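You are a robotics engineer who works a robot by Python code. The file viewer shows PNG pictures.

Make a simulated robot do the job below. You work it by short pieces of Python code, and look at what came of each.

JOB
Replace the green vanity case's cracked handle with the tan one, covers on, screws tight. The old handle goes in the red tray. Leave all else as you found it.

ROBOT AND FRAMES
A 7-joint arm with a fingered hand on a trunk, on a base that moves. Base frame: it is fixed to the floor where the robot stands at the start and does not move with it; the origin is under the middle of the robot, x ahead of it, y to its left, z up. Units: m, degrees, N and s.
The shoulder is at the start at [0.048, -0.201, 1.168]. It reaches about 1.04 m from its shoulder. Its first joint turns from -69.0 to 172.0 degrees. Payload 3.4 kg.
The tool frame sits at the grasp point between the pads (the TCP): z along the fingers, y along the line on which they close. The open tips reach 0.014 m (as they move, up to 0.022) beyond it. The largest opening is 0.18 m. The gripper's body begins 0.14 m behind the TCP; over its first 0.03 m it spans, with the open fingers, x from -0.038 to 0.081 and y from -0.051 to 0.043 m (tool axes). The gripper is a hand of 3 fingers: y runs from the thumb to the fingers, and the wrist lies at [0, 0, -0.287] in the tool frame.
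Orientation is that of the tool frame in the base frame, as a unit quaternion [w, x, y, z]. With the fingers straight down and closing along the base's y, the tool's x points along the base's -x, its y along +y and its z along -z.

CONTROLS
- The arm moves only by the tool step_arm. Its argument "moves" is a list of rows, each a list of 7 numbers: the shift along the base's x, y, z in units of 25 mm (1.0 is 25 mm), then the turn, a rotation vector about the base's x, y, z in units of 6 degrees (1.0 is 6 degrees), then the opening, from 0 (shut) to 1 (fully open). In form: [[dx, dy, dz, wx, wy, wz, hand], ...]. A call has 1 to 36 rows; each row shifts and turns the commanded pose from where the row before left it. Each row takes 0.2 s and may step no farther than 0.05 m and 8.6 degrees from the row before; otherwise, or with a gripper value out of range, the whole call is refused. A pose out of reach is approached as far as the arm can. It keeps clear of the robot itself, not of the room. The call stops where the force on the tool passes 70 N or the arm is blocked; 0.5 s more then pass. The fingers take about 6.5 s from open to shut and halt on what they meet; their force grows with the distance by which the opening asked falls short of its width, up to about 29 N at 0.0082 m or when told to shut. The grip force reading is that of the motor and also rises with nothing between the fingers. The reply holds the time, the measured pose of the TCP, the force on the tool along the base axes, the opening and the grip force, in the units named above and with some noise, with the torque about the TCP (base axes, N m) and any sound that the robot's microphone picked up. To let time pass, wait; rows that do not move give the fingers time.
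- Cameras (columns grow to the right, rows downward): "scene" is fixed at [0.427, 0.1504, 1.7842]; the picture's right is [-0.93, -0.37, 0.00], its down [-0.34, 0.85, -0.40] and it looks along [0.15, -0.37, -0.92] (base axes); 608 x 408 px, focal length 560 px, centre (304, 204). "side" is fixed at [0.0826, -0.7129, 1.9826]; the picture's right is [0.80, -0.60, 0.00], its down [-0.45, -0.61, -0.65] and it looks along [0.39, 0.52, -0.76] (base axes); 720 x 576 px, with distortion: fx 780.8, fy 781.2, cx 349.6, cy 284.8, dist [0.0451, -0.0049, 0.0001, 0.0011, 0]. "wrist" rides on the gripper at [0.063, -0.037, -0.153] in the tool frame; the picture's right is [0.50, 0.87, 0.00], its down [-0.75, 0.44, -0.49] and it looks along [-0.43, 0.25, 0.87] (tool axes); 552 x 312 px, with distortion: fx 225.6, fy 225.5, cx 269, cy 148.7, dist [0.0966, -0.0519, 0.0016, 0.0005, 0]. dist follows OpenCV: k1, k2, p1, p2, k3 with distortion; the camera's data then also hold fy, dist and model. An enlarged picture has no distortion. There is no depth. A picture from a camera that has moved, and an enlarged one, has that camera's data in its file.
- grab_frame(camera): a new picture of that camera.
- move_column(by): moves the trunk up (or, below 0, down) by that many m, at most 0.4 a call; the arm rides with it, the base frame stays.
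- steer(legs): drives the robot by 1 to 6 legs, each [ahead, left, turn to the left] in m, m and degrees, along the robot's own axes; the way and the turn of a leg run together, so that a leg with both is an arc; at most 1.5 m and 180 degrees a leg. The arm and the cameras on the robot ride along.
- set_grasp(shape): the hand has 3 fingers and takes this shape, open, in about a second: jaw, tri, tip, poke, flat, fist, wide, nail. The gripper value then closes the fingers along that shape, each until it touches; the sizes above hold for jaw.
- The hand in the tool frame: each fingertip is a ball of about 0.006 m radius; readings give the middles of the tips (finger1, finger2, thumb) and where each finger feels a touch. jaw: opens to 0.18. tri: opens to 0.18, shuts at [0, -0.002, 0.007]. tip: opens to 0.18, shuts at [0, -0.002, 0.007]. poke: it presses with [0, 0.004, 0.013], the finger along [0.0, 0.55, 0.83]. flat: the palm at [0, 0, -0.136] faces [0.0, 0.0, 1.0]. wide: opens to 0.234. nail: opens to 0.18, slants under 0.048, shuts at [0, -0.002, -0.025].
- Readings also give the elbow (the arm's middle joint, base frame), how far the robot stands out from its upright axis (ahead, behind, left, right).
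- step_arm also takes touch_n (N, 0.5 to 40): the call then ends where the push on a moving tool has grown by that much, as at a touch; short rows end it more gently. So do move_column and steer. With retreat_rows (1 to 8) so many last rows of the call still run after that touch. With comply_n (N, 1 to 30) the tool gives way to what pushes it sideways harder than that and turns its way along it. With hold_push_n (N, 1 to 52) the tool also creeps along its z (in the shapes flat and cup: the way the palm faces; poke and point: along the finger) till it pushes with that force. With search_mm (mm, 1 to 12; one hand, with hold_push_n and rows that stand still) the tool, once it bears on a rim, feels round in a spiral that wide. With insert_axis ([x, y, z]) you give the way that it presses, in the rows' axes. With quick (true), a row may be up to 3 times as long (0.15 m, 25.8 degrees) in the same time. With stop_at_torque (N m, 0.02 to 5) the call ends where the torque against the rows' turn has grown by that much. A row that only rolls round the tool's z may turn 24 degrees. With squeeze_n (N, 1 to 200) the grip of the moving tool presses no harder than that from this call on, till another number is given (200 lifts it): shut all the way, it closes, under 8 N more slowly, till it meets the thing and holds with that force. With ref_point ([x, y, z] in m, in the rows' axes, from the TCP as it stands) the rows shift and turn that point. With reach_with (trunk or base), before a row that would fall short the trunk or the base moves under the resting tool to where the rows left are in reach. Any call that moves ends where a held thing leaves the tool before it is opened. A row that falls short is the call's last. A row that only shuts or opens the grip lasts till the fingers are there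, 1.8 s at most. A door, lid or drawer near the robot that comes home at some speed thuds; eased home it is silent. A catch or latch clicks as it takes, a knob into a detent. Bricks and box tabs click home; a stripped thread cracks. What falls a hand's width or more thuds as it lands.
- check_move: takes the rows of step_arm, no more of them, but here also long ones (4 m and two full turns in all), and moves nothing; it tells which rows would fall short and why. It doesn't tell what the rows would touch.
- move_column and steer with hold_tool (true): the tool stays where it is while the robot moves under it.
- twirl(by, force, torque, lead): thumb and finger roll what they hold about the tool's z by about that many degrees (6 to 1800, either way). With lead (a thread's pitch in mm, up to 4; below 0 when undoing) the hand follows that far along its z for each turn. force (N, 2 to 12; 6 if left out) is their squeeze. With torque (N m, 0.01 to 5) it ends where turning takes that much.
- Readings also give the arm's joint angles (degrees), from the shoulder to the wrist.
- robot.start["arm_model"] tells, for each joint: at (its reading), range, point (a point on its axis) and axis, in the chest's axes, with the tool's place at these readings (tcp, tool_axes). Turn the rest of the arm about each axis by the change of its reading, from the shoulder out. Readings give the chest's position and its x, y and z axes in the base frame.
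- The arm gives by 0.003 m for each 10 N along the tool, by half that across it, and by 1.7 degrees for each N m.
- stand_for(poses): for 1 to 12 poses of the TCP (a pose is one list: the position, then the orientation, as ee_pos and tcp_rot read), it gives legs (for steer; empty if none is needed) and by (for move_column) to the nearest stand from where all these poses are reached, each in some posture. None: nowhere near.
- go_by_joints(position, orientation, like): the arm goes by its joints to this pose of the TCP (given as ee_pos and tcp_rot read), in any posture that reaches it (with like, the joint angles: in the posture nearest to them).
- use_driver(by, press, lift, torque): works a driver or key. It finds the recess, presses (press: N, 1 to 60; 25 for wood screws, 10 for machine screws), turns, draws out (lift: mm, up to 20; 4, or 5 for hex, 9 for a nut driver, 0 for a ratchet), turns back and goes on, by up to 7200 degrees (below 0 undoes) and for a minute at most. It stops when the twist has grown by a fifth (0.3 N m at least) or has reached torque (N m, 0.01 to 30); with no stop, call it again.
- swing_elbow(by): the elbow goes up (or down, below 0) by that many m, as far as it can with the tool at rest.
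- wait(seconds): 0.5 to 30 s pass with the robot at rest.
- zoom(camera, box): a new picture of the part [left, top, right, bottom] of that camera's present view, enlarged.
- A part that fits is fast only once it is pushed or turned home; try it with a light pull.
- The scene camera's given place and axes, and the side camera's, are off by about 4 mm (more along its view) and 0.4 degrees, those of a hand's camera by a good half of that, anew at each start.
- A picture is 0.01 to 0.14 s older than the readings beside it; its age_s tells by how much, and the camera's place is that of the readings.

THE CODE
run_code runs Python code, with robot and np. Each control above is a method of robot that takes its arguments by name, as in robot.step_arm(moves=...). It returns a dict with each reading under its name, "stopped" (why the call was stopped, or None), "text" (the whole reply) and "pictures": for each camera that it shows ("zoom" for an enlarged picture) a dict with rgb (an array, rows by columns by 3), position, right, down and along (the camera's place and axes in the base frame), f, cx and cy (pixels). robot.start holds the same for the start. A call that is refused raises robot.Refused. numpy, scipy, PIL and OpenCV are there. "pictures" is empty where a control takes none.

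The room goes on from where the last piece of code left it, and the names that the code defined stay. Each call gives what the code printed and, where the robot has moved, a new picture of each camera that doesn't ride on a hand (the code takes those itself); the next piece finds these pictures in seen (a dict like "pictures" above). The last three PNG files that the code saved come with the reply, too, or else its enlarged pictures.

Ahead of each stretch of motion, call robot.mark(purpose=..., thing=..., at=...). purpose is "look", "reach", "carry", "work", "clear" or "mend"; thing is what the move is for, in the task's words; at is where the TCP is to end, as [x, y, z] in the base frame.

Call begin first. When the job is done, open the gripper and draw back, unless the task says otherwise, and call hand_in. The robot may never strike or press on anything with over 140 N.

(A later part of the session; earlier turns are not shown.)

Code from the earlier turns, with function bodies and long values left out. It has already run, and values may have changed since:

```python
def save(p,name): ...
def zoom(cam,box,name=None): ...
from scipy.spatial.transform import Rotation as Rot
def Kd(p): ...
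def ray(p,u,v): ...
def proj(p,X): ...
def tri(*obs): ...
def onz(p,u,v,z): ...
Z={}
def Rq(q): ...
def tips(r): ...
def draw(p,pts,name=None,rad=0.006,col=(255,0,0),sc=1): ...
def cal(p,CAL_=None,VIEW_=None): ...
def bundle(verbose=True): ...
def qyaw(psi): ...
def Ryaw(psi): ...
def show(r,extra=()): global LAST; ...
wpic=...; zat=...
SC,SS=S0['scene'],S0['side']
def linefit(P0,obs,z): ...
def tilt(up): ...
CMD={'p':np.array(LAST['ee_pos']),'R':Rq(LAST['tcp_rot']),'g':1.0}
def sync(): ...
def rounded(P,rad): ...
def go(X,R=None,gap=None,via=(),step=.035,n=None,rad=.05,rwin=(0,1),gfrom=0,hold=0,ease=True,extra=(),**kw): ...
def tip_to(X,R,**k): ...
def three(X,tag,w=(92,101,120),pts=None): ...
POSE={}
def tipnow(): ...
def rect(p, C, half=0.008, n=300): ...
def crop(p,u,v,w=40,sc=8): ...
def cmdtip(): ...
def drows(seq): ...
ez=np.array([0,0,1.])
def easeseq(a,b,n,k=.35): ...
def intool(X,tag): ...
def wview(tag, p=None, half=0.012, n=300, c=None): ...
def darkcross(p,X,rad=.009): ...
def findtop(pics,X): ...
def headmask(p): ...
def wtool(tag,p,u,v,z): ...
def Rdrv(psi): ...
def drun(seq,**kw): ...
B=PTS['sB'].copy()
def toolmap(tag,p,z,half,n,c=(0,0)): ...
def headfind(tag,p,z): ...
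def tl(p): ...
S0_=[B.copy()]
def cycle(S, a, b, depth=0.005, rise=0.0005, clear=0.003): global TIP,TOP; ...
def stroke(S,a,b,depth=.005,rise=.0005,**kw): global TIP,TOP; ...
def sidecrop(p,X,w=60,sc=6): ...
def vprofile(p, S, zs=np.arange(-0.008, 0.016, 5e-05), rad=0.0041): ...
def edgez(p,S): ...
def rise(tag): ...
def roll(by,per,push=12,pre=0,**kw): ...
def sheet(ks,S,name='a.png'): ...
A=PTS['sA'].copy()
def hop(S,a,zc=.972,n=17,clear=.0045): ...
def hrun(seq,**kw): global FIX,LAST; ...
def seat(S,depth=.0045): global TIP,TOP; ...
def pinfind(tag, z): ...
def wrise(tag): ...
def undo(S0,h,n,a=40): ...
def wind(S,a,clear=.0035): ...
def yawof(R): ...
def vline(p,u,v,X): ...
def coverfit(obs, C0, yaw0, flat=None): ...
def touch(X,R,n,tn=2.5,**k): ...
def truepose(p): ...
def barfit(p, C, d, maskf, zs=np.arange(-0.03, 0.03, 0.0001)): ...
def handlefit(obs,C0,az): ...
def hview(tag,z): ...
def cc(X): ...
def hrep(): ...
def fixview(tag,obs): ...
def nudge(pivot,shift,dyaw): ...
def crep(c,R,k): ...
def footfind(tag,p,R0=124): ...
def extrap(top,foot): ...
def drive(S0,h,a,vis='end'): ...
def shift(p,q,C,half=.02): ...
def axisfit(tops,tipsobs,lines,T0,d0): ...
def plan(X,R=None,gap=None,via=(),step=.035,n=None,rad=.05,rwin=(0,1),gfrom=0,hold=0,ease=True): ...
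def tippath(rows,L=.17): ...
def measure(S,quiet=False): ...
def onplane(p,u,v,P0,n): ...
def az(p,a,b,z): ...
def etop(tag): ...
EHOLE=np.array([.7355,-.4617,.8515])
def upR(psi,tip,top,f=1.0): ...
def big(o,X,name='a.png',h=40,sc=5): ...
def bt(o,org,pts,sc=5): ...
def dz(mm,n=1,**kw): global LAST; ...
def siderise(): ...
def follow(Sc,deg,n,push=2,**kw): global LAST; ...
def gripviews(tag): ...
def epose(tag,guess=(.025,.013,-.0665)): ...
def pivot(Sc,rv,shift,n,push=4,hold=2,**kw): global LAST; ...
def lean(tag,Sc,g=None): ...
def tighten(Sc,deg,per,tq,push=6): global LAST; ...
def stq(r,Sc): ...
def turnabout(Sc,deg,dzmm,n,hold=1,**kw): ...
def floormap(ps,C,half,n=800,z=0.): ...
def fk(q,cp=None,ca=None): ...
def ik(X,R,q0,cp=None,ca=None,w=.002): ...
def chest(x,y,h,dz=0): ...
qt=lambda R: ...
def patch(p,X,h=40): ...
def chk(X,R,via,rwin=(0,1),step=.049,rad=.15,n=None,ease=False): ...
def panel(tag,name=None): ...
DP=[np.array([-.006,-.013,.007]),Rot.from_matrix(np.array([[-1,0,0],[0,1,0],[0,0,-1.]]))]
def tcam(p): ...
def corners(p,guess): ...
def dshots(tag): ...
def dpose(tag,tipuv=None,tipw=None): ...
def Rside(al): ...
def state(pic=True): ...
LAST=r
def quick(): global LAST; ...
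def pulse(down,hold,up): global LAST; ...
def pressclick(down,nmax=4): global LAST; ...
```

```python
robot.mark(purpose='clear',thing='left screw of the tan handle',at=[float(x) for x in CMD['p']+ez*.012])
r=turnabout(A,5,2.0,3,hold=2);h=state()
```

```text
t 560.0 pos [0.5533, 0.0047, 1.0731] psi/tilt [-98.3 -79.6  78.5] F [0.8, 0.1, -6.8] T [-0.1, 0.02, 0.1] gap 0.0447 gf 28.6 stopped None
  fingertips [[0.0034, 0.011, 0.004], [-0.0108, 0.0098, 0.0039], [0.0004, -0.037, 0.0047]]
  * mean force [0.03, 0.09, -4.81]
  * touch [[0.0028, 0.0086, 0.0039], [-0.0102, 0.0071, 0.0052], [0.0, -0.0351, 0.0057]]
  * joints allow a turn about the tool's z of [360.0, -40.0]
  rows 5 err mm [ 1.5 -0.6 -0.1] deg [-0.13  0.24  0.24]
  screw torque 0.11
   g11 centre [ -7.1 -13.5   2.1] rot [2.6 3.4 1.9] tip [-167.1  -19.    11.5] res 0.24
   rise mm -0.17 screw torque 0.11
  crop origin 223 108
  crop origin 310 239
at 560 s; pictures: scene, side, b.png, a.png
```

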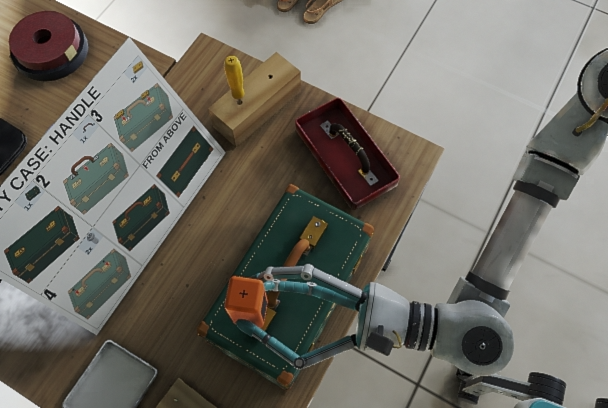

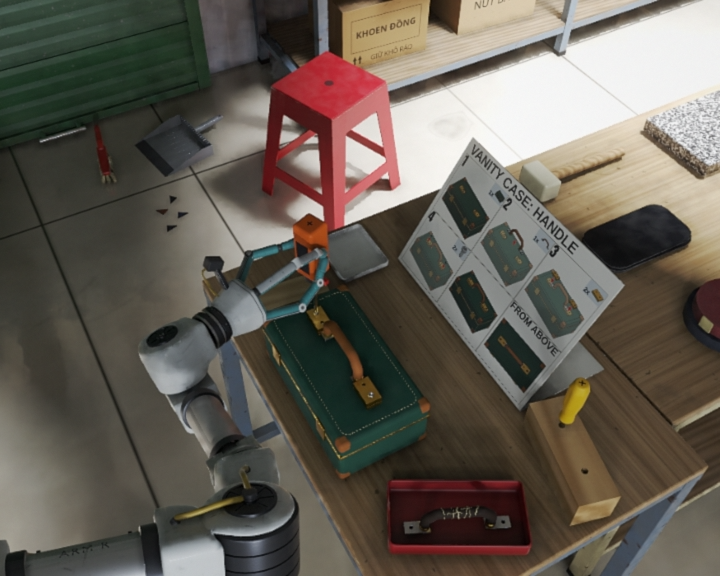

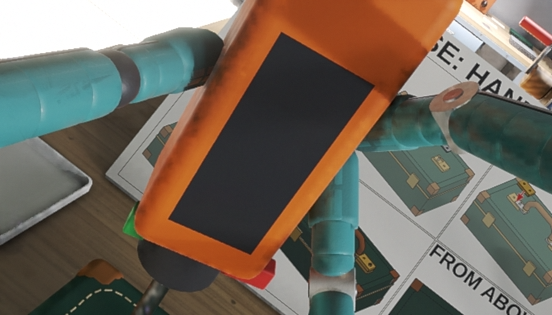

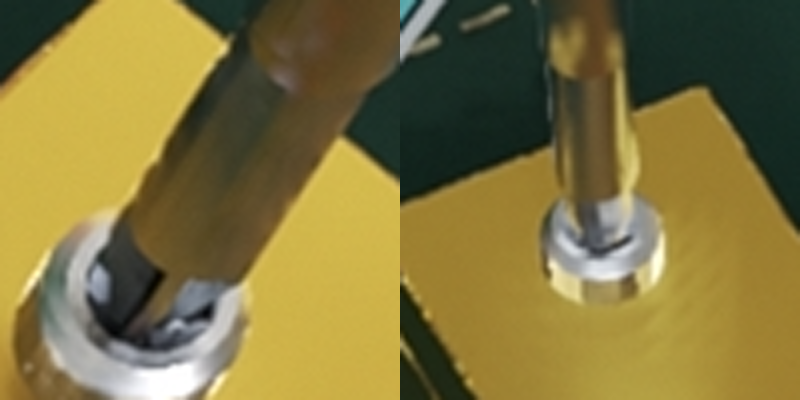

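```python
P_,R_=truepose(wpic('g12'));TIP=R_.inv().apply(A-ez*.0028-P_);print(TIP,P_-CMD['p'])
r=turnabout(A,2.5,7,3,hold=0)
assert r['contact_force'][2]>-6 and abs(stq(r,A))<.1
P_,R_=truepose(wpic('g12'));off=P_-CMD['p'];print(off)
RS2=Rot.from_rotvec(ez*np.radians(-14))*CMD['R'];X=B+ez*.004-RS2.apply(TIP)-off*.7
robot.mark(purpose='carry',thing='electric screwdriver to the right screw',at=[float(x) for x in X])
zt_=.978+.166;via=[np.r_[CMD['p'][:2],zt_],np.r_[X[:2],zt_]]
r=go(X,RS2,via=via,n=16,rad=.03,hold=1,extra=('fingertips',));print(r['joint angles'])
S0_[0]=B;E0=edgez(Z['v8'][2],B)
o=three(B+ez*.002,'h1',pts=[tipnow(),B]);big(o,B+ez*.003,'a.png');dshots('h1p');dpose('h1p');
```

```text
[-0.1639 -0.0198  0.0106] [-0.0006 -0.0004  0.0002]
t 561.6 pos [0.5531, 0.0051, 1.0818] psi/tilt [-96.1 -77.6  81. ] F [0.3, -0.1, -3.0] T [-0.06, 0.0, -0.01] gap 0.0448 gf 28.9 stopped None
  fingertips [[0.0029, 0.0103, 0.0039], [-0.0098, 0.0094, 0.0043], [-0.0003, -0.038, 0.0046]]
  * touch [[0.0026, 0.0076, 0.0043], [-0.0103, 0.0058, 0.0054], [0.0005, -0.0342, 0.005]]
  * joints allow a turn about the tool's z of [360.0, -40.0]
  rows 3 err mm [ 0.8 -0.2  1.6] deg [ 0.3   0.18 -0.23]
  screw torque -0.01
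[ 0.001  -0.0017  0.0016]
t 565.3 pos [0.5207, -0.1882, 1.08] psi/tilt [146.7 -87.4 -36.1] F [0.7, -0.4, -3.6] T [-0.04, 0.0, 0.0] gap 0.0451 gf 29.5 stopped None
  fingertips [[0.0029, 0.0103, 0.0039], [-0.0098, 0.0094, 0.0043], [-0.0003, -0.038, 0.0046]]
  * touch [[0.0036, 0.0074, 0.0044], [-0.0094, 0.0063, 0.0047], [0.0001, -0.0363, 0.0049]]
  * joints allow a turn about the tool's z of [360.0, -30.0]
  rows 17 err mm [ 0.8 -0.6  0.9] deg [0.21 0.26 0.05]
[85.6, 46.8, -118.9, 116.4, -24.5, -78.1, -155.5]
  crop origin 236 115
  crop origin 264 163
  crop origin 320 248
   h1p centre [ -6.6 -14.3   2.2] rot [1.2 2.1 1.5] tip [-166.8  -18.5    8.1] res 0.23
at 565 s; pictures: scene, side, b.png, c.png, a.png
```

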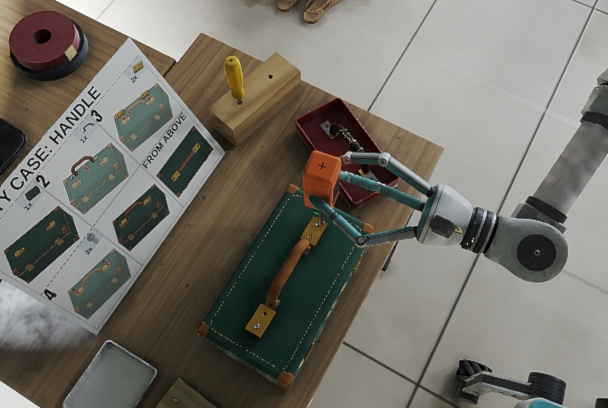

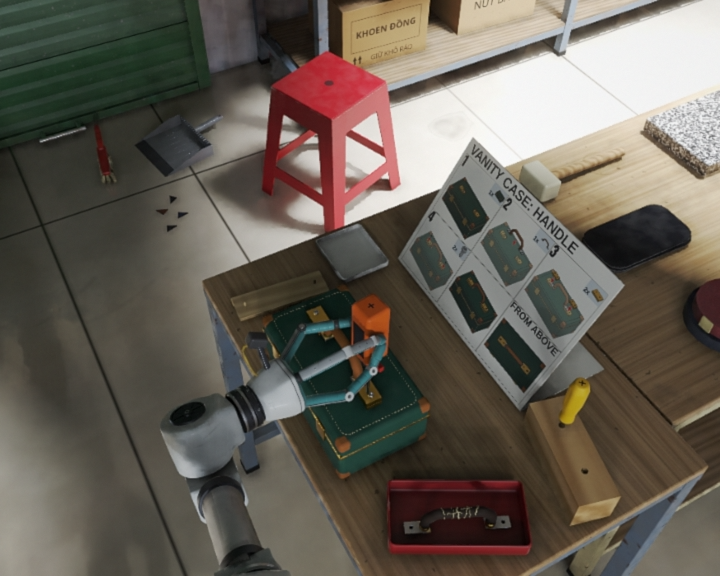

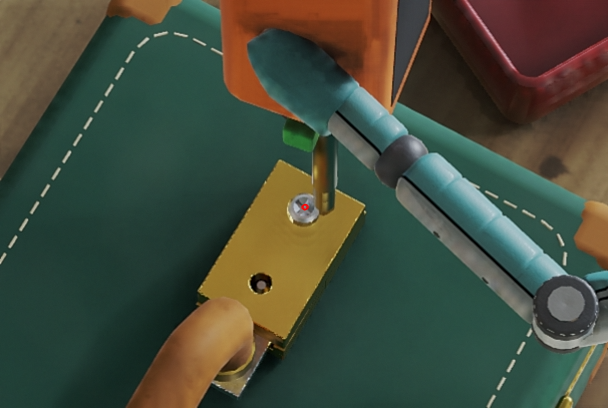

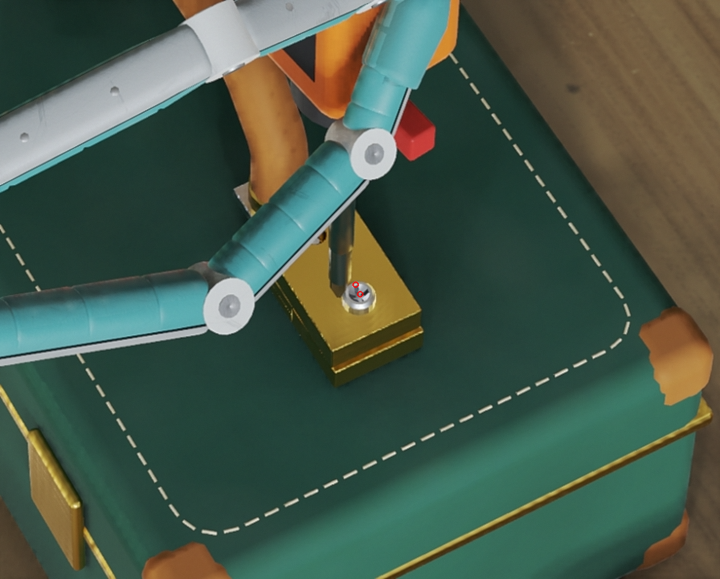

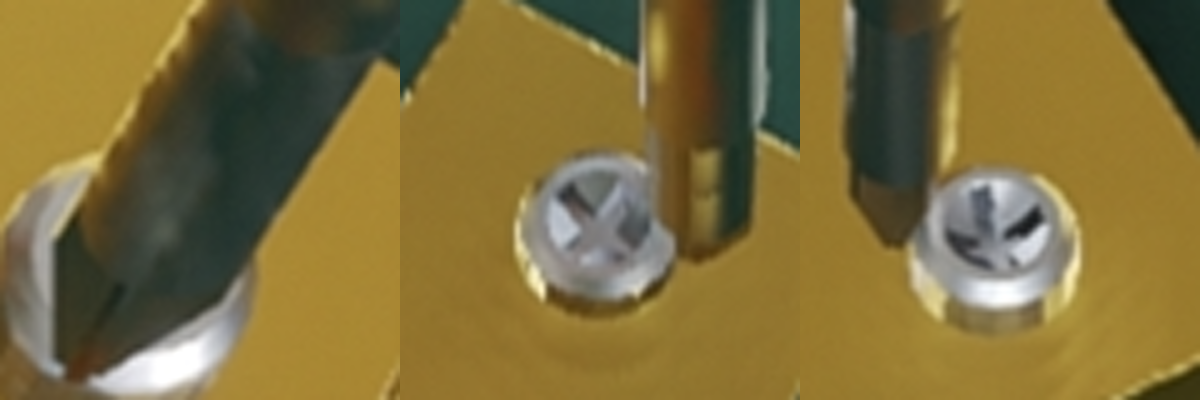

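```python
org=[(236,115),(264,163),(320,248)]
tt=bt(o,org,[(72,372),(697,258),(897,248)]);hh=bt(o,org,[(137,262),(598,223),(995,222)])
d=hh[0]-tt[0];print(tt,hh,d*1e3)
P_,R_=truepose(o[0]);topg=P_+R_.apply(DP[0]+DP[1].apply([-.063,0,0]));p1=zat(SC,topg,101);p2=zat(SS,topg,120)
T4=tri((cal(p1),*darkcross(p1,topg,.008)),(cal(p2),*darkcross(p2,topg,.008)));a=T4[0]-tt[0];print('axis',a,'pose err',P_-CMD['p'])
assert np.linalg.norm(d[:2])<.009 and -.008<d[2]<-.002
X=CMD['p']+d-ez*.0022
robot.mark(purpose='work',thing='right screw of the tan handle',at=[float(x) for x in X])
r=go(X,RS2,via=[np.r_[X[:2],X[2]+.004]],n=6,rad=.001,ease=False,hold=2,extra=('fingertips',))
o=three(B+ez*.002,'h2');big(o,B+ez*.001,'a.png',h=50,sc=4);dshots('h2p');dpose('h2p');
```

```text
(array([ 0.5202, -0.1764,  0.9132]), array([0.0006, 0.0005, 0.0001])) (array([ 0.5263, -0.1772,  0.911 ]), array([0.0006, 0.0005, 0.0003])) [ 6.0944 -0.8377 -2.2921]
axis [0.0039 0.004  0.2222] pose err [0.0003 0.0005 0.001 ]
t 567.0 pos [0.5254, -0.1877, 1.0751] psi/tilt [146.3 -87.3 -36.6] F [0.8, 0.8, -3.1] T [-0.03, 0.01, 0.0] gap 0.0451 gf 28.6 stopped None
  fingertips [[0.0029, 0.0103, 0.0039], [-0.0098, 0.0094, 0.0043], [-0.0003, -0.038, 0.0046]]
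  * mean force [0.46, -0.06, -3.11]
  * touch [[0.0029, 0.0072, 0.0053], [-0.01, 0.0053, 0.0049], [0.0001, -0.0358, 0.005]]
  * joints allow a turn about the tool's z of [360.0, -30.0]
  rows 8 err mm [-0.6  0.8  0.5] deg [ 0.12  0.34 -0.04]
  crop origin 221 111
  crop origin 254 155
  crop origin 310 242
   h2p centre [ -6.6 -14.3   2.2] rot [1.2 2.1 1.5] tip [-166.8  -18.6    8.1] res 0.18
at 567 s; pictures: scene, side, b.png, c.png, a.png
```

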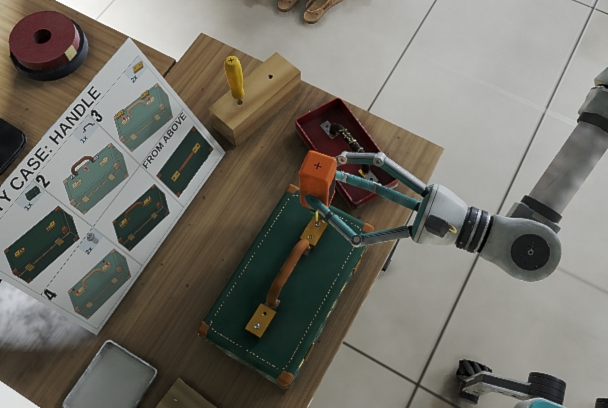

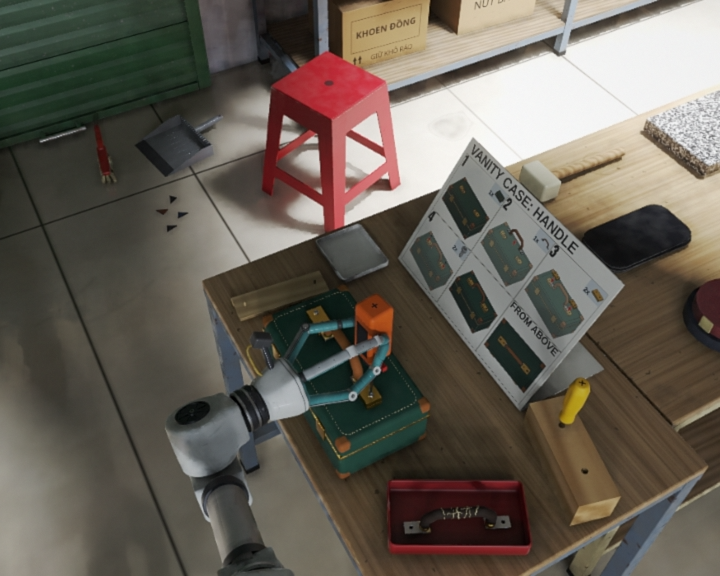

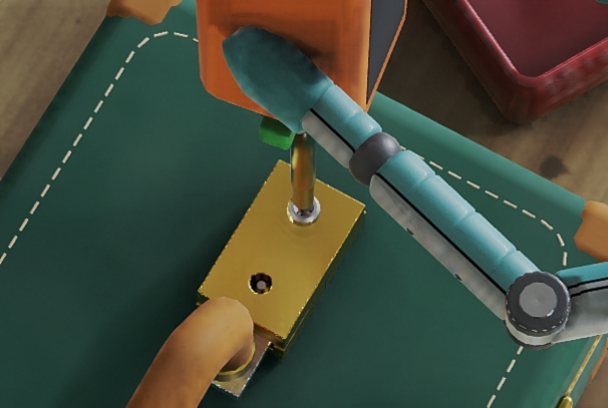

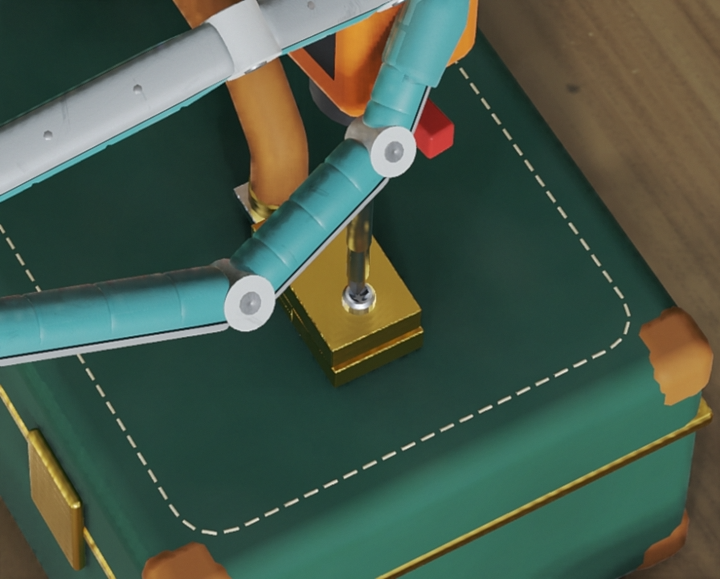

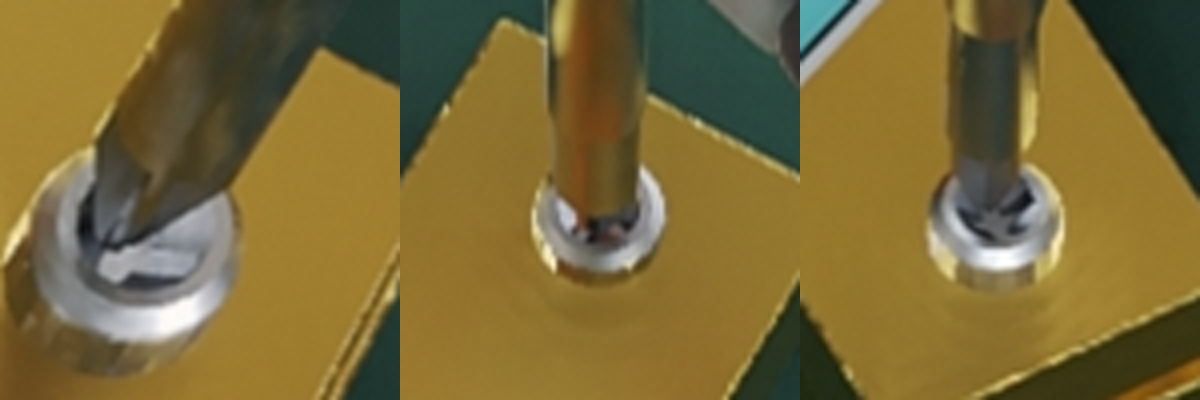

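```python
r=go(CMD['p']+np.array([0,-.0004,-.0032]),RS2,n=2,ease=False,hold=2)
F=r['mean force'][2]+3.1;print('contact',F);h=state(False)
if 1.5<F<6.5:
    down=min(max((11-F)/1.9,2.5),5);r=pressclick(down,6);h=state()
else: h=state()
```

```text
t 567.9 pos [0.526, -0.1889, 1.0735] psi/tilt [147.6 -87.7 -35. ] F [-0.8, 0.0, -0.3] T [0.04, -0.03, 0.01] gap 0.0453 gf 29.0 stopped None
  * mean force [0.02, 0.55, -0.98]
  * touch [[0.0033, 0.0051, 0.0049], [-0.0107, 0.0065, 0.0043], [0.0, -0.0364, 0.0046]]
  * joints allow a turn about the tool's z of [360.0, -30.0]
  rows 4 err mm [-0.  -0.   2.1] deg [0.37 0.1  0.21]
contact 2.12
   g12 centre [ -6.3 -14.4   2.2] rot [1.1 2.  1.3] tip [-166.5  -18.1    7.7] res 0.23
   rise mm -0.21 screw torque 0.0
t 568.7 F [-0.5, 0.6, 5.6] T 0.19 None [[0.0036, 0.0093, 0.0037], [-0.0081, 0.0091, 0.004], [0.0, -0.0392, 0.0051]]
t 569.0 F [0.9, 0.6, 5.5] T 0.2 None [[0.0036, 0.0093, 0.0037], [-0.0081, 0.0091, 0.004], [0.0, -0.0392, 0.0051]] None
t 569.3 F [0.6, 1.1, 6.8] T 0.43 None [[0.0036, 0.0093, 0.0037], [-0.0081, 0.0091, 0.004], [0.0, -0.0392, 0.0051]] None
t 569.7 F [0.7, 1.3, 5.4] T 0.68 click [[0.0052, 0.0097, 0.0049], [-0.0085, 0.0092, 0.0043], [-0.0006, -0.0382, 0.0053]] None
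t 570.5 F [0.42, 1.74, -0.74] T 0.63 None [[0.0042, 0.0101, 0.0053], [-0.0102, 0.0102, 0.0052], [-0.0006, -0.0382, 0.0053]] None
   g13 centre [ -6.2 -14.1   2.3] rot [5.8 1.8 0.9] tip [-166.4  -16.8    7.2] res 0.27
   rise mm -0.21 screw torque 0.63
  crop origin 224 108
  crop origin 310 240
at 571 s; pictures: scene, side, b.png, a.png
```

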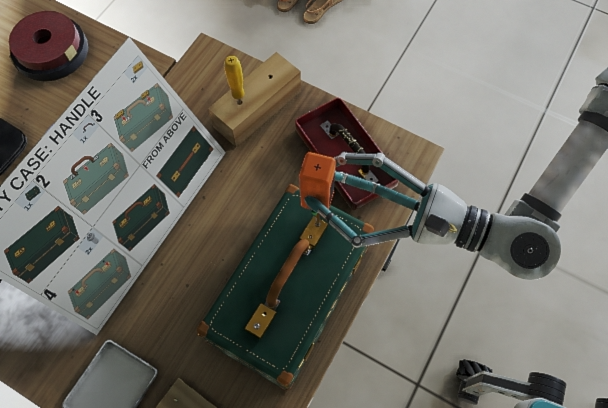

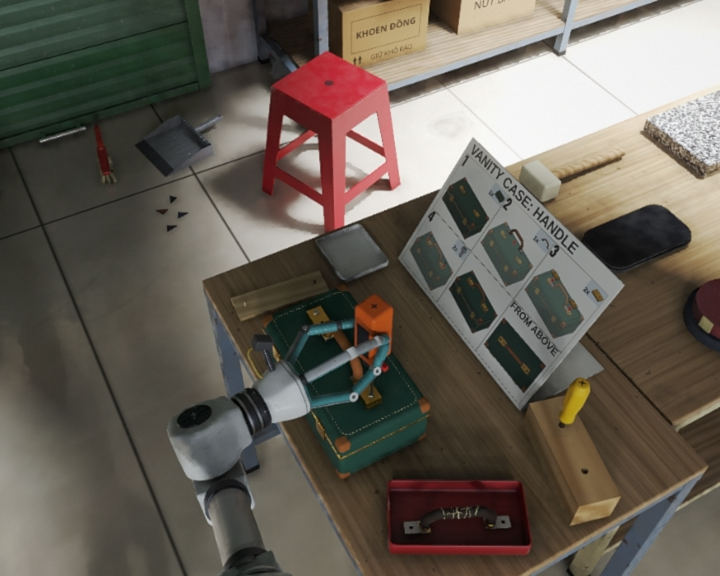

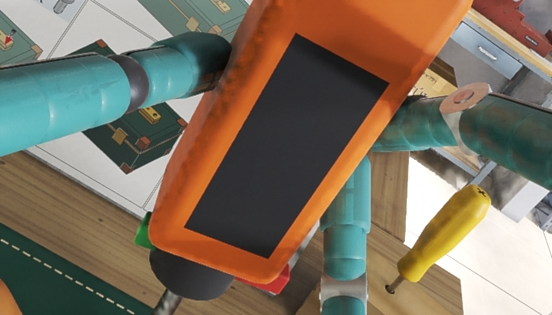

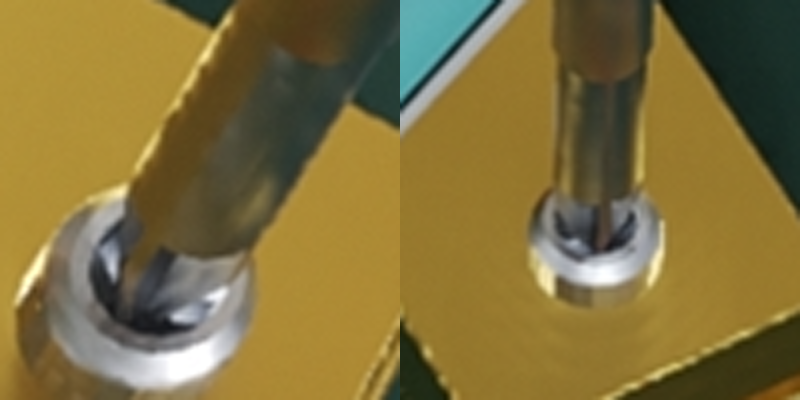

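```python
robot.mark(purpose='clear',thing='right screw of the tan handle',at=[float(x) for x in CMD['p']+ez*.025])
r=turnabout(B,6.5,1.0,3,hold=1)
assert abs(stq(r,B))<.15
r=go(CMD['p']+ez*.025,n=3)
assert r['contact_force'][2]>-6
dshots('h3');tipe=dpose('h3');P_,R_=POSE['h3']
TIP=Rq(r['tcp_rot']).inv().apply(np.zeros(3))+truepose(Z['h1'][0])[1].inv().apply(tt[0]-truepose(Z['h1'][0])[0])+(tipe-np.array([-.1668,-.0185,.0081]));print(TIP,tipnow())
robot.mark(purpose='carry',thing='electric screwdriver back to its block',at=[float(x) for x in EHOLE-ez*.064-R_.apply(TIP)])
bx,by_,bh=r['robot x, y, heading'];leg=Rot.from_rotvec(-ez*np.radians(bh)).apply([.188,-.265,0])
r=robot.steer(legs=[[float(leg[0]),float(leg[1]),0]]);LAST=r;print(r['text']);sync()
print(tipnow())
o=three((tipnow()+EHOLE)/2,'h4',w=(120,101,120),pts=[tipnow(),EHOLE])
```

```text
t 571.8 pos [0.5284, -0.1888, 1.0736] psi/tilt [-106.4  -84.7   70.7] F [-0.8, 1.0, -3.0] T [0.04, 0.01, -0.02] gap 0.0454 gf 29.1 stopped None
  fingertips [[0.0038, 0.0088, 0.0045], [-0.01, 0.0086, 0.0041], [-0.0003, -0.0382, 0.0047]]
  * touch [[0.0033, 0.0059, 0.0052], [-0.0102, 0.006, 0.005], [0.0004, -0.0365, 0.005]]
  * joints allow a turn about the tool's z of [360.0, -30.0]
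  rows 4 err mm [1.1 0.  1.2] deg [ 0.14 -0.04  0.04]
  screw torque -0.03
t 572.9 pos [0.5261, -0.1883, 1.0981] psi/tilt [-105.9  -84.6   71.2] F [-0.6, -0.9, -3.5] T [-0.04, 0.05, -0.03] gap 0.0456 gf 28.9 stopped None
  * touch [[0.0038, 0.0056, 0.005], [-0.0092, 0.0061, 0.005], [-0.0009, -0.0361, 0.0043]]
  * joints allow a turn about the tool's z of [360.0, -30.0]
  rows 3 err mm [-1.2  0.5  0.7] deg [ 0.14 -0.04  0.2 ]
   h3 centre [ -6.3 -14.6   2.3] rot [1.6 1.4 0.8] tip [-166.6  -16.8    6.1] res 0.2
[-0.1658 -0.0172  0.0038] [ 0.524  -0.1795  0.9316]
time_s: 575.7
ee_pos: [0.7156, -0.4686, 1.0974]
tcp_rot: [-0.012, 0.716, 0.049, 0.696]
contact_force: [1.2, 0.1, -2.7]
torque: [-0.04, -0.01, 0.0]
finger_gap: 0.0456
gripper_force: 28.4
shape: jaw
fingertips: [[0.0038, 0.0088, 0.0045], [-0.01, 0.0086, 0.0041], [-0.0003, -0.0382, 0.0047]]
touch: [[0.0043, 0.0055, 0.0051], [-0.0094, 0.0063, 0.0051], [-0.0002, -0.036, 0.0053]]
joint angles: [88.2, 51.7, -118.8, 116.2, -28.0, -66.7, -154.4]
elbow: [0.2881, -0.8022, 1.2207]
trunk travel left (down, up): [-0.359, 0.183]
robot x, y, heading: [-0.0016, -0.3147, 0.1]
stands out: [0.731, 0.285, 0.259, 0.572]
chest position: [0.0107, -0.3214, 1.2526]
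chest axes: [[0.9994, 0.0011, -0.0346], [-0.001, 1.0, 0.0047], [0.0346, -0.0046, 0.9994]]
[ 0.7136 -0.46    0.9309]
at 576 s; pictures: scene, side, a.png, b.png, c.png
```

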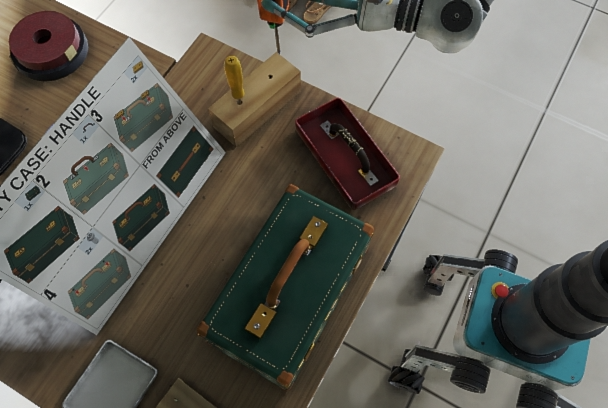

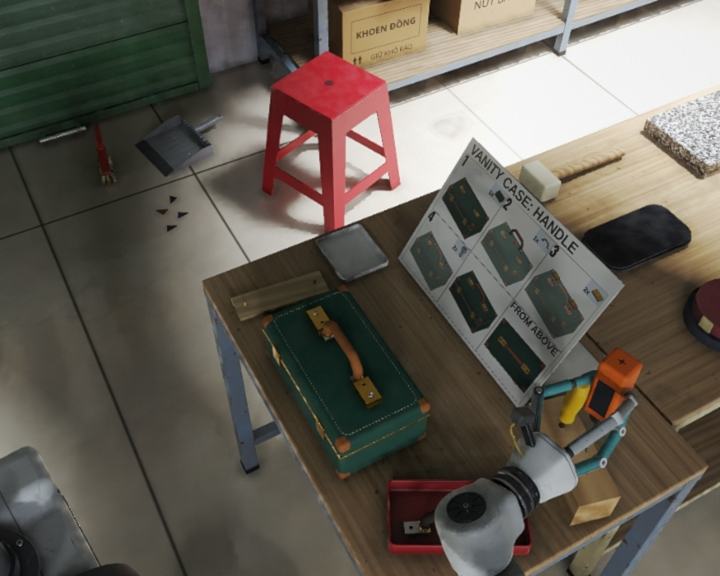

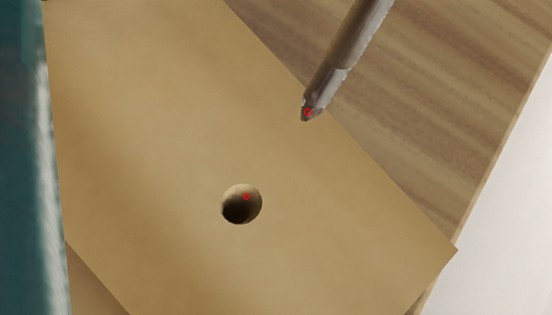

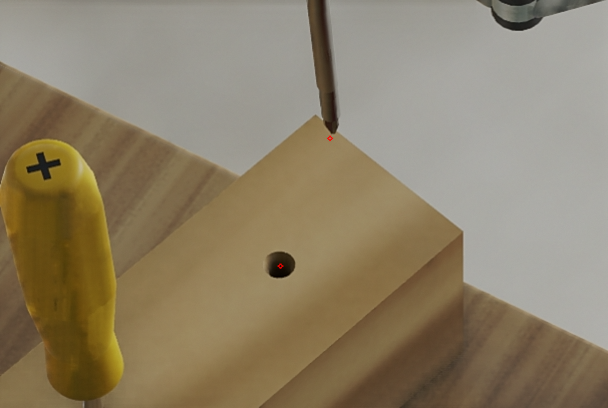

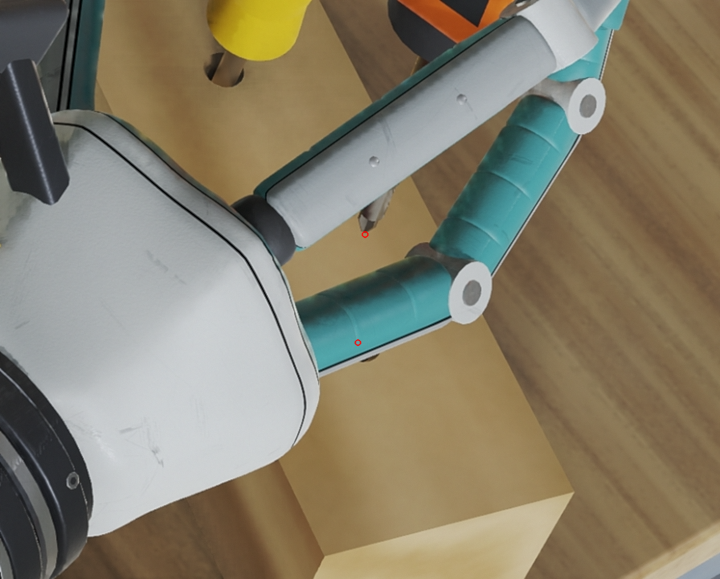

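```python
P1_,R1_=truepose(Z['h1'][0]);top_t=R1_.inv().apply(T4[0]-P1_)
tt=tri((cal(o[0]),304,120),(cal(o[1]),333,134),(cal(o[2]),363,232));hh=tri((cal(o[0]),242,204),(cal(o[1]),280,264));print(tt,hh)
P_,R_=truepose(o[0]);CMD['p'],CMD['R']=P_,R_;TIP=R_.inv().apply(tt[0]-P_);dshots('h4p');dpose('h4p')
top_t=top_t+np.array([0,-.001,.0008]);a=R_.apply(top_t-TIP);print(TIP,a);a/=np.linalg.norm(a)
RS3=Rot.from_rotvec(np.cross(a,ez))*R_;EH2=np.r_[hh[0][:2],.8515];X=EH2+ez*.008-RS3.apply(TIP)
r=go(X,RS3,via=[X+ez*.03],n=7,rad=.02,hold=1);print(r['joint angles'],r['elbow'])
o=three(EH2+ez*.004,'h5',pts=[tipnow(),EH2]);big(o,EH2+ez*.004,'a.png')
```

```text
(array([ 0.7119, -0.4601,  0.9327]), array([0.0013, 0.0007, 0.0006])) (array([ 0.735 , -0.4622,  0.8506]), array([0.0011, 0.0011]))
   h4p centre [ -6.2 -14.7   2.1] rot [1.5 1.4 0.8] tip [-166.5  -16.8    5.9] res 0.27
[-0.1648 -0.0173  0.0044] [0.0042 0.0075 0.2208]
t 577.4 pos [0.7345, -0.4762, 1.025] psi/tilt [-97.  -85.1  81.8] F [0.2, -1.1, -3.2] T [-0.04, -0.03, -0.03] gap 0.0456 gf 29.0 stopped None
  * touch [[0.0041, 0.0053, 0.005], [-0.009, 0.0053, 0.0046], [-0.0004, -0.036, 0.005]]
  * joints allow a turn about the tool's z of [360.0, -40.0]
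  rows 8 err mm [1.2 0.4 0.4] deg [-0.04  0.15  0.09]
[80.3, 48.5, -118.8, 104.9, -37.1, -64.7, -144.4] [0.2948, -0.7853, 1.1816]
  crop origin 234 118
  crop origin 264 164
  crop origin 321 250
at 577 s; pictures: scene, side, b.png, c.png, a.png
```

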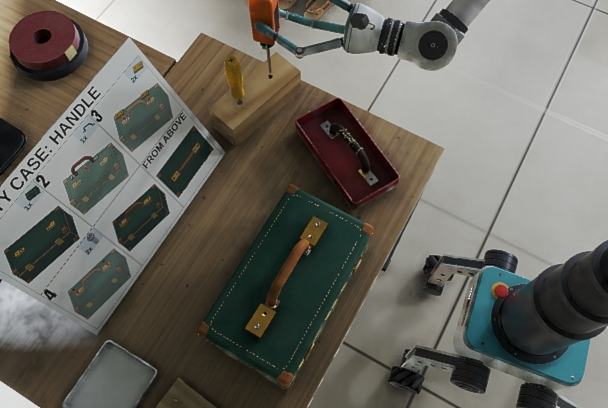

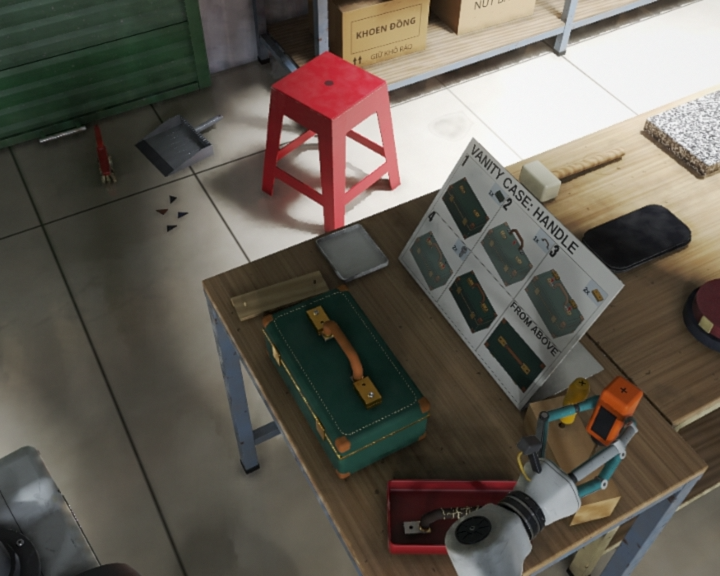

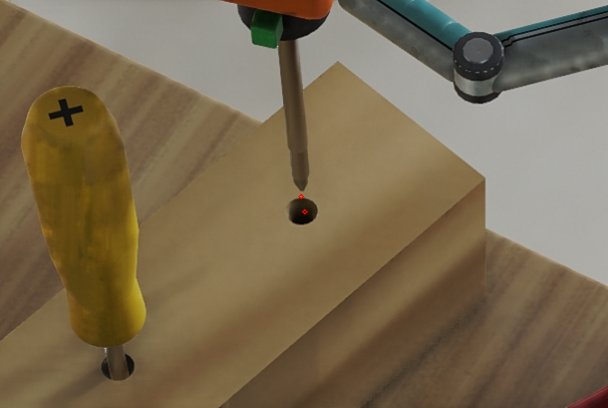

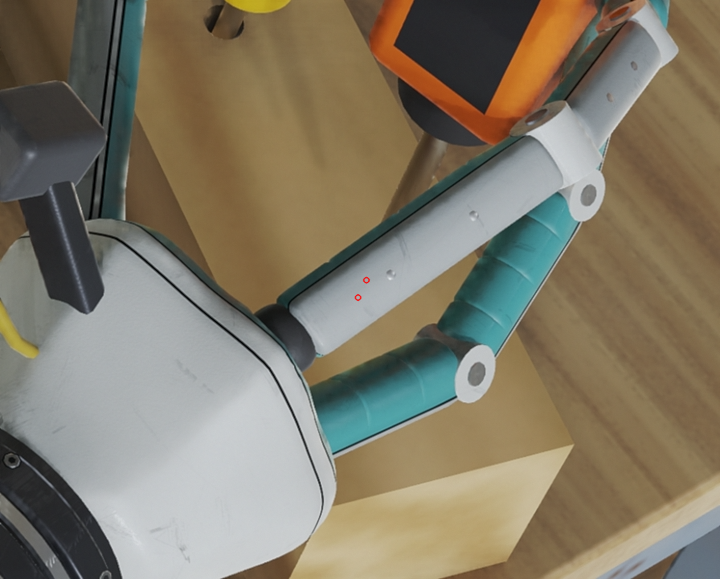

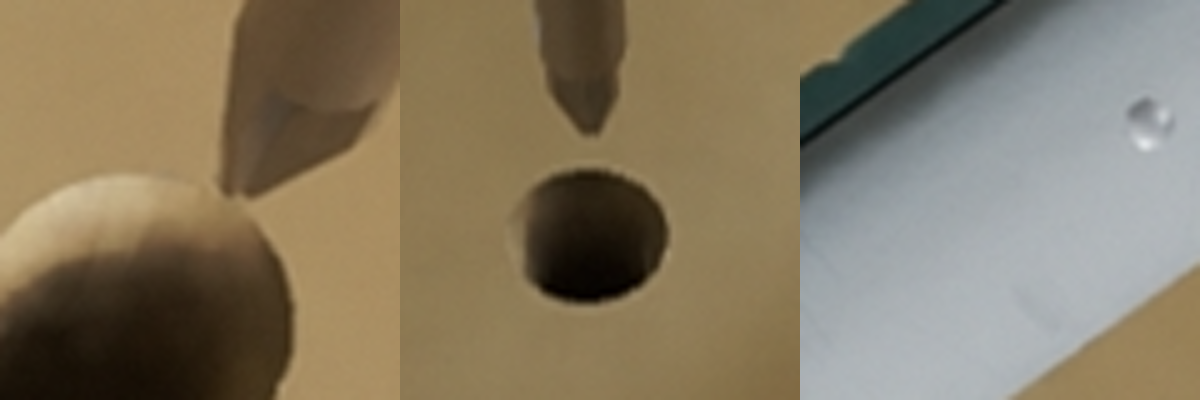

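```python
org=[(234,118),(264,164),(321,250)]
tt=bt(o,org,[(237,190),(591,133),None]);hh=bt(o,org,[(125,325),(587,235),None]);d=hh[0]-tt[0];print(tt,hh,d*1e3)
assert np.linalg.norm(d[:2])<.004
X=CMD['p']+d-ez*.0635
robot.mark(purpose='carry',thing='electric screwdriver back to its block',at=[float(x) for x in X])
r=go(X,RS3,via=[CMD['p']+d+ez*.003],n=12,rad=.002,ease=False,touch_n=3,extra=('fingertips',));print(tipnow(),r['joint angles'])
o=three(EH2+ez*.06,'h6',w=(300,140,160))
```

```text
(array([ 0.7351, -0.4635,  0.8594]), array([0.0015, 0.0015])) (array([ 0.7356, -0.4626,  0.8492]), array([0.0014, 0.0014])) [  0.5209   0.89   -10.1927]
t 581.2 pos [0.7351, -0.4761, 0.9511] psi/tilt [-98.  -85.1  80.9] F [0.0, 0.1, -3.7] T [-0.06, 0.01, 0.03] gap 0.0456 gf 29.4 stopped None
  fingertips [[0.0038, 0.0088, 0.0045], [-0.01, 0.0086, 0.0041], [-0.0003, -0.0382, 0.0047]]
  * touch [[0.004, 0.0064, 0.0057], [-0.0093, 0.0054, 0.0046], [0.0003, -0.0353, 0.0043]]
  * joints allow a turn about the tool's z of [360.0, -50.0]
  rows 12 err mm [ 1.3 -0.4  0.1] deg [-0.05  0.23  0.09]
[ 0.7361 -0.4619  0.7859] [74.2, 44.4, -120.6, 96.0, -42.8, -66.0, -137.1]
at 581 s; pictures: scene, side, a.png, b.png, c.png
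```

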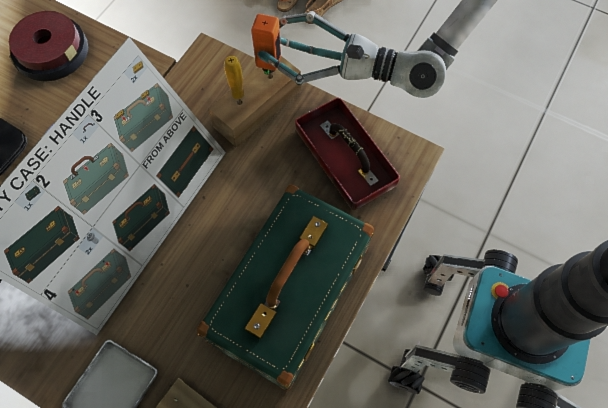

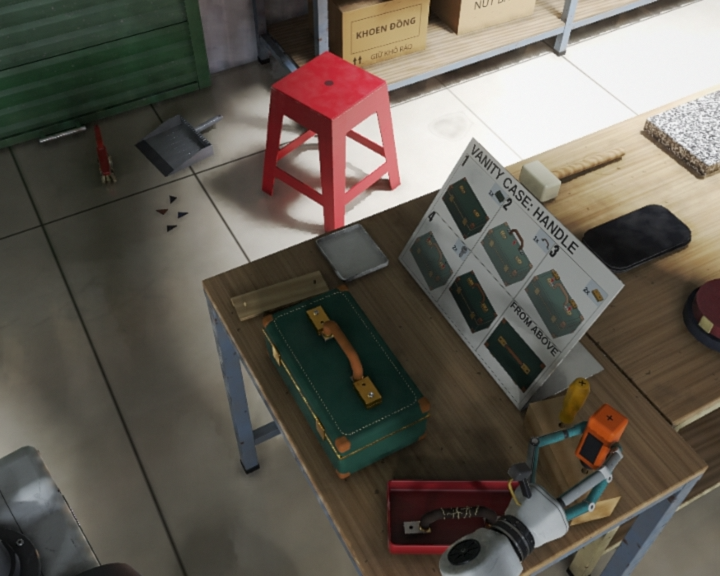

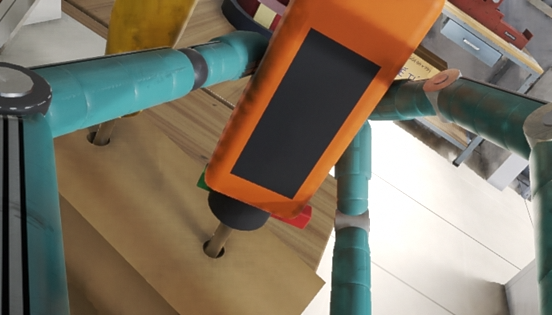

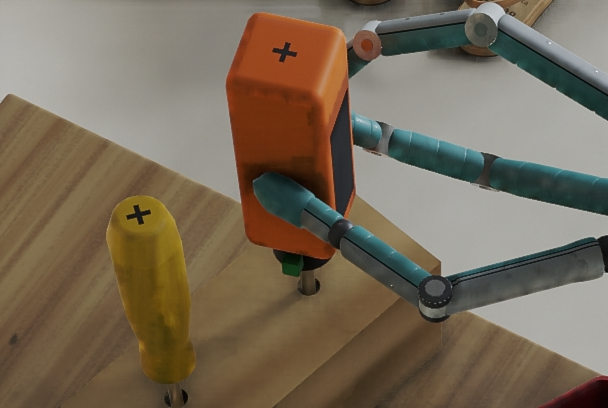

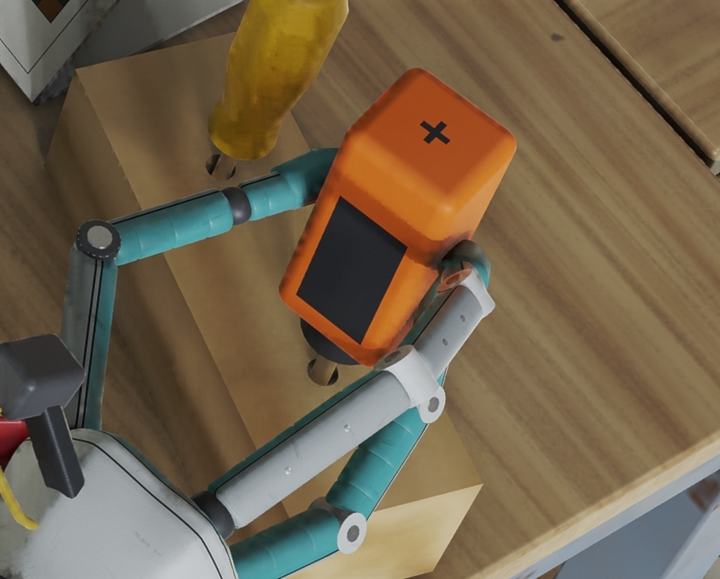

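```python
T5=tri((cal(o[1]),284,51),(cal(o[2]),434,132));print(T5,az(o[2],(423,140),(445,124),T5[0][2]),az(o[2],(423,123),(447,143),T5[0][2]))
def handpts(gap):
    r0=gap/2+.006;prof=[(r0,.007),(r0+.024,-.025),(.066+.4*r0,-.075),(.03,-.17)];P=[]
    for a_ in (30,150,270):
        for (ra,za),(rb,zb) in zip(prof[:-1],prof[1:]):
            for s in np.linspace(0,1,5): rr=ra+(rb-ra)*s;P.append([rr*np.cos(np.radians(a_)),rr*np.sin(np.radians(a_)),za+(zb-za)*s])
    return np.array(P+[[.075,-.045,-.153],[0,0,-.14]])
def clearance(rows,gap):
    p,R_=CMD['p'].copy(),CMD['R'];H=handpts(gap);out=[]
    for w_ in rows:
        p=p+np.array(w_[:3])*.025;R_=Rot.from_rotvec(np.radians(np.array(w_[3:6])*6))*R_;Q=p+R_.apply(H);c=[]
        for C,rad,top in [(T5[0],.028,1.008),(np.array([.7705,-.3875,0]),.016,.978)]:
            c.append(np.hypot(np.maximum(np.linalg.norm(Q[:,:2]-C[:2],axis=1)-rad,0),np.maximum(Q[:,2]-top,0)).min()-.008)
        out.append(c+[Q[:,2].min()])
    return np.array(out)
XT=np.r_[T5[0][:2],1.04];back=CMD['p']-CMD['R'].apply(ez)*.065
for psi in (126.5,6.5,246.5):
  for via,rw in [([back,np.array([.665,-.48,1.075])],(.22,1)),([back,np.array([.65,-.48,1.05]),np.array([.70,-.47,1.07])],(.2,.9))]:
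    rows,_,_,_=plan(XT,Ryaw(psi),None,via,.035,20,.03,rw,0,0,False)
    print(psi,len(rows),clearance(rows,.08)[3:].min(0).round(3),robot.check_move(moves=rows[:36])['text'].split('\n')[0][:200])
```

```text
(array([ 0.7372, -0.4608,  1.0093]), array([0.0004, 0.0004])) (np.float64(-1.3199238333335503), np.float64(0.010160408216079761)) (np.float64(-87.14858868461152), np.float64(0.009515400556087612))
126.5 20 [0.02  0.055 0.882] would fall short: row 20 (row 20: joint 7 at its end (1 is at the shoulder); short by 0.012 m and 6.0 degrees; another posture of the arm reaches the last pose; with reach_with the robot looks for a p
126.5 20 [0.02  0.055 0.882] would fall short: row 19, 20 (row 19: joint 7 at its end (1 is at the shoulder); short by 0.012 m and 0.0 degrees; another posture of the arm reaches the last pose; with reach_with the robot looks for
6.5 28 [0.009 0.055 0.88 ] would fall short: row 23 (row 23: joint 2, 6 at its end (1 is at the shoulder); short by 0.004 m and 5.0 degrees; another posture of the arm reaches the last pose; with reach_with the robot looks for 
6.5 31 [0.007 0.055 0.88 ] would fall short: row 22, 23, 24, 25, 26, 27, 28 (row 22: joint 2, 6 at its end (1 is at the shoulder); short by 0.004 m and 5.0 degrees; another posture of the arm reaches the last pose; with reach_w
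246.5 20 [0.02  0.055 0.882] would fall short: row 11, 12, 13, 14, 15, 16, 17, 18, 19, 20 (row 11: joint 3, 7 at its end (1 is at the shoulder); short by 0.013 m and 7.0 degrees; another posture of the arm reaches the last pose; 
246.5 20 [0.02  0.055 0.882] would fall short: row 10, 11, 12, 13, 14, 15, 16, 17, 18 (row 10: joint 3, 7 at its end (1 is at the shoulder); short by 0.012 m and 7.0 degrees; another posture of the arm reaches the last pose; with
at 581 s; pictures: scene, side
```

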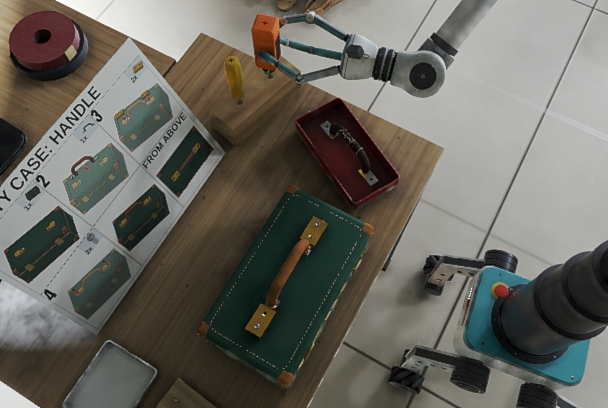

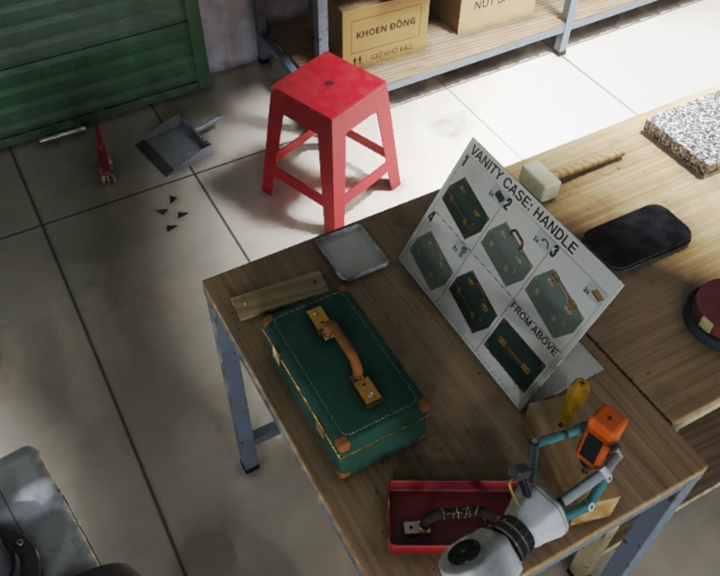

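```python
for psi in (94,64):
  for via,rw in [([back,np.array([.665,-.48,1.075])],(.22,1)),([back,np.array([.65,-.48,1.05]),np.array([.70,-.47,1.07])],(.2,.9))]:
    rows,_,_,_=plan(XT,Ryaw(psi),None,via,.035,20,.03,rw,0,0,False)
    more=[[0,0,-2,0,0,0,.4]]+[[0,0,0,0,0,-5,.4]]*4+[[0,0,-1,0,0,5,.4],[0,0,-2.8,0,0,0,.4]]
    print(psi,len(rows),clearance(rows,.08)[3:].min(0).round(3),robot.check_move(moves=rows+more)['text'].split('\n')[0][:200])
```

```text
94 20 [0.018 0.068 0.882] every row is in reach
94 21 [0.018 0.068 0.881] every row is in reach
64 22 [0.015 0.055 0.881] every row is in reach
64 24 [0.014 0.055 0.88 ] every row is in reach
at 581 s; pictures: scene, side
```

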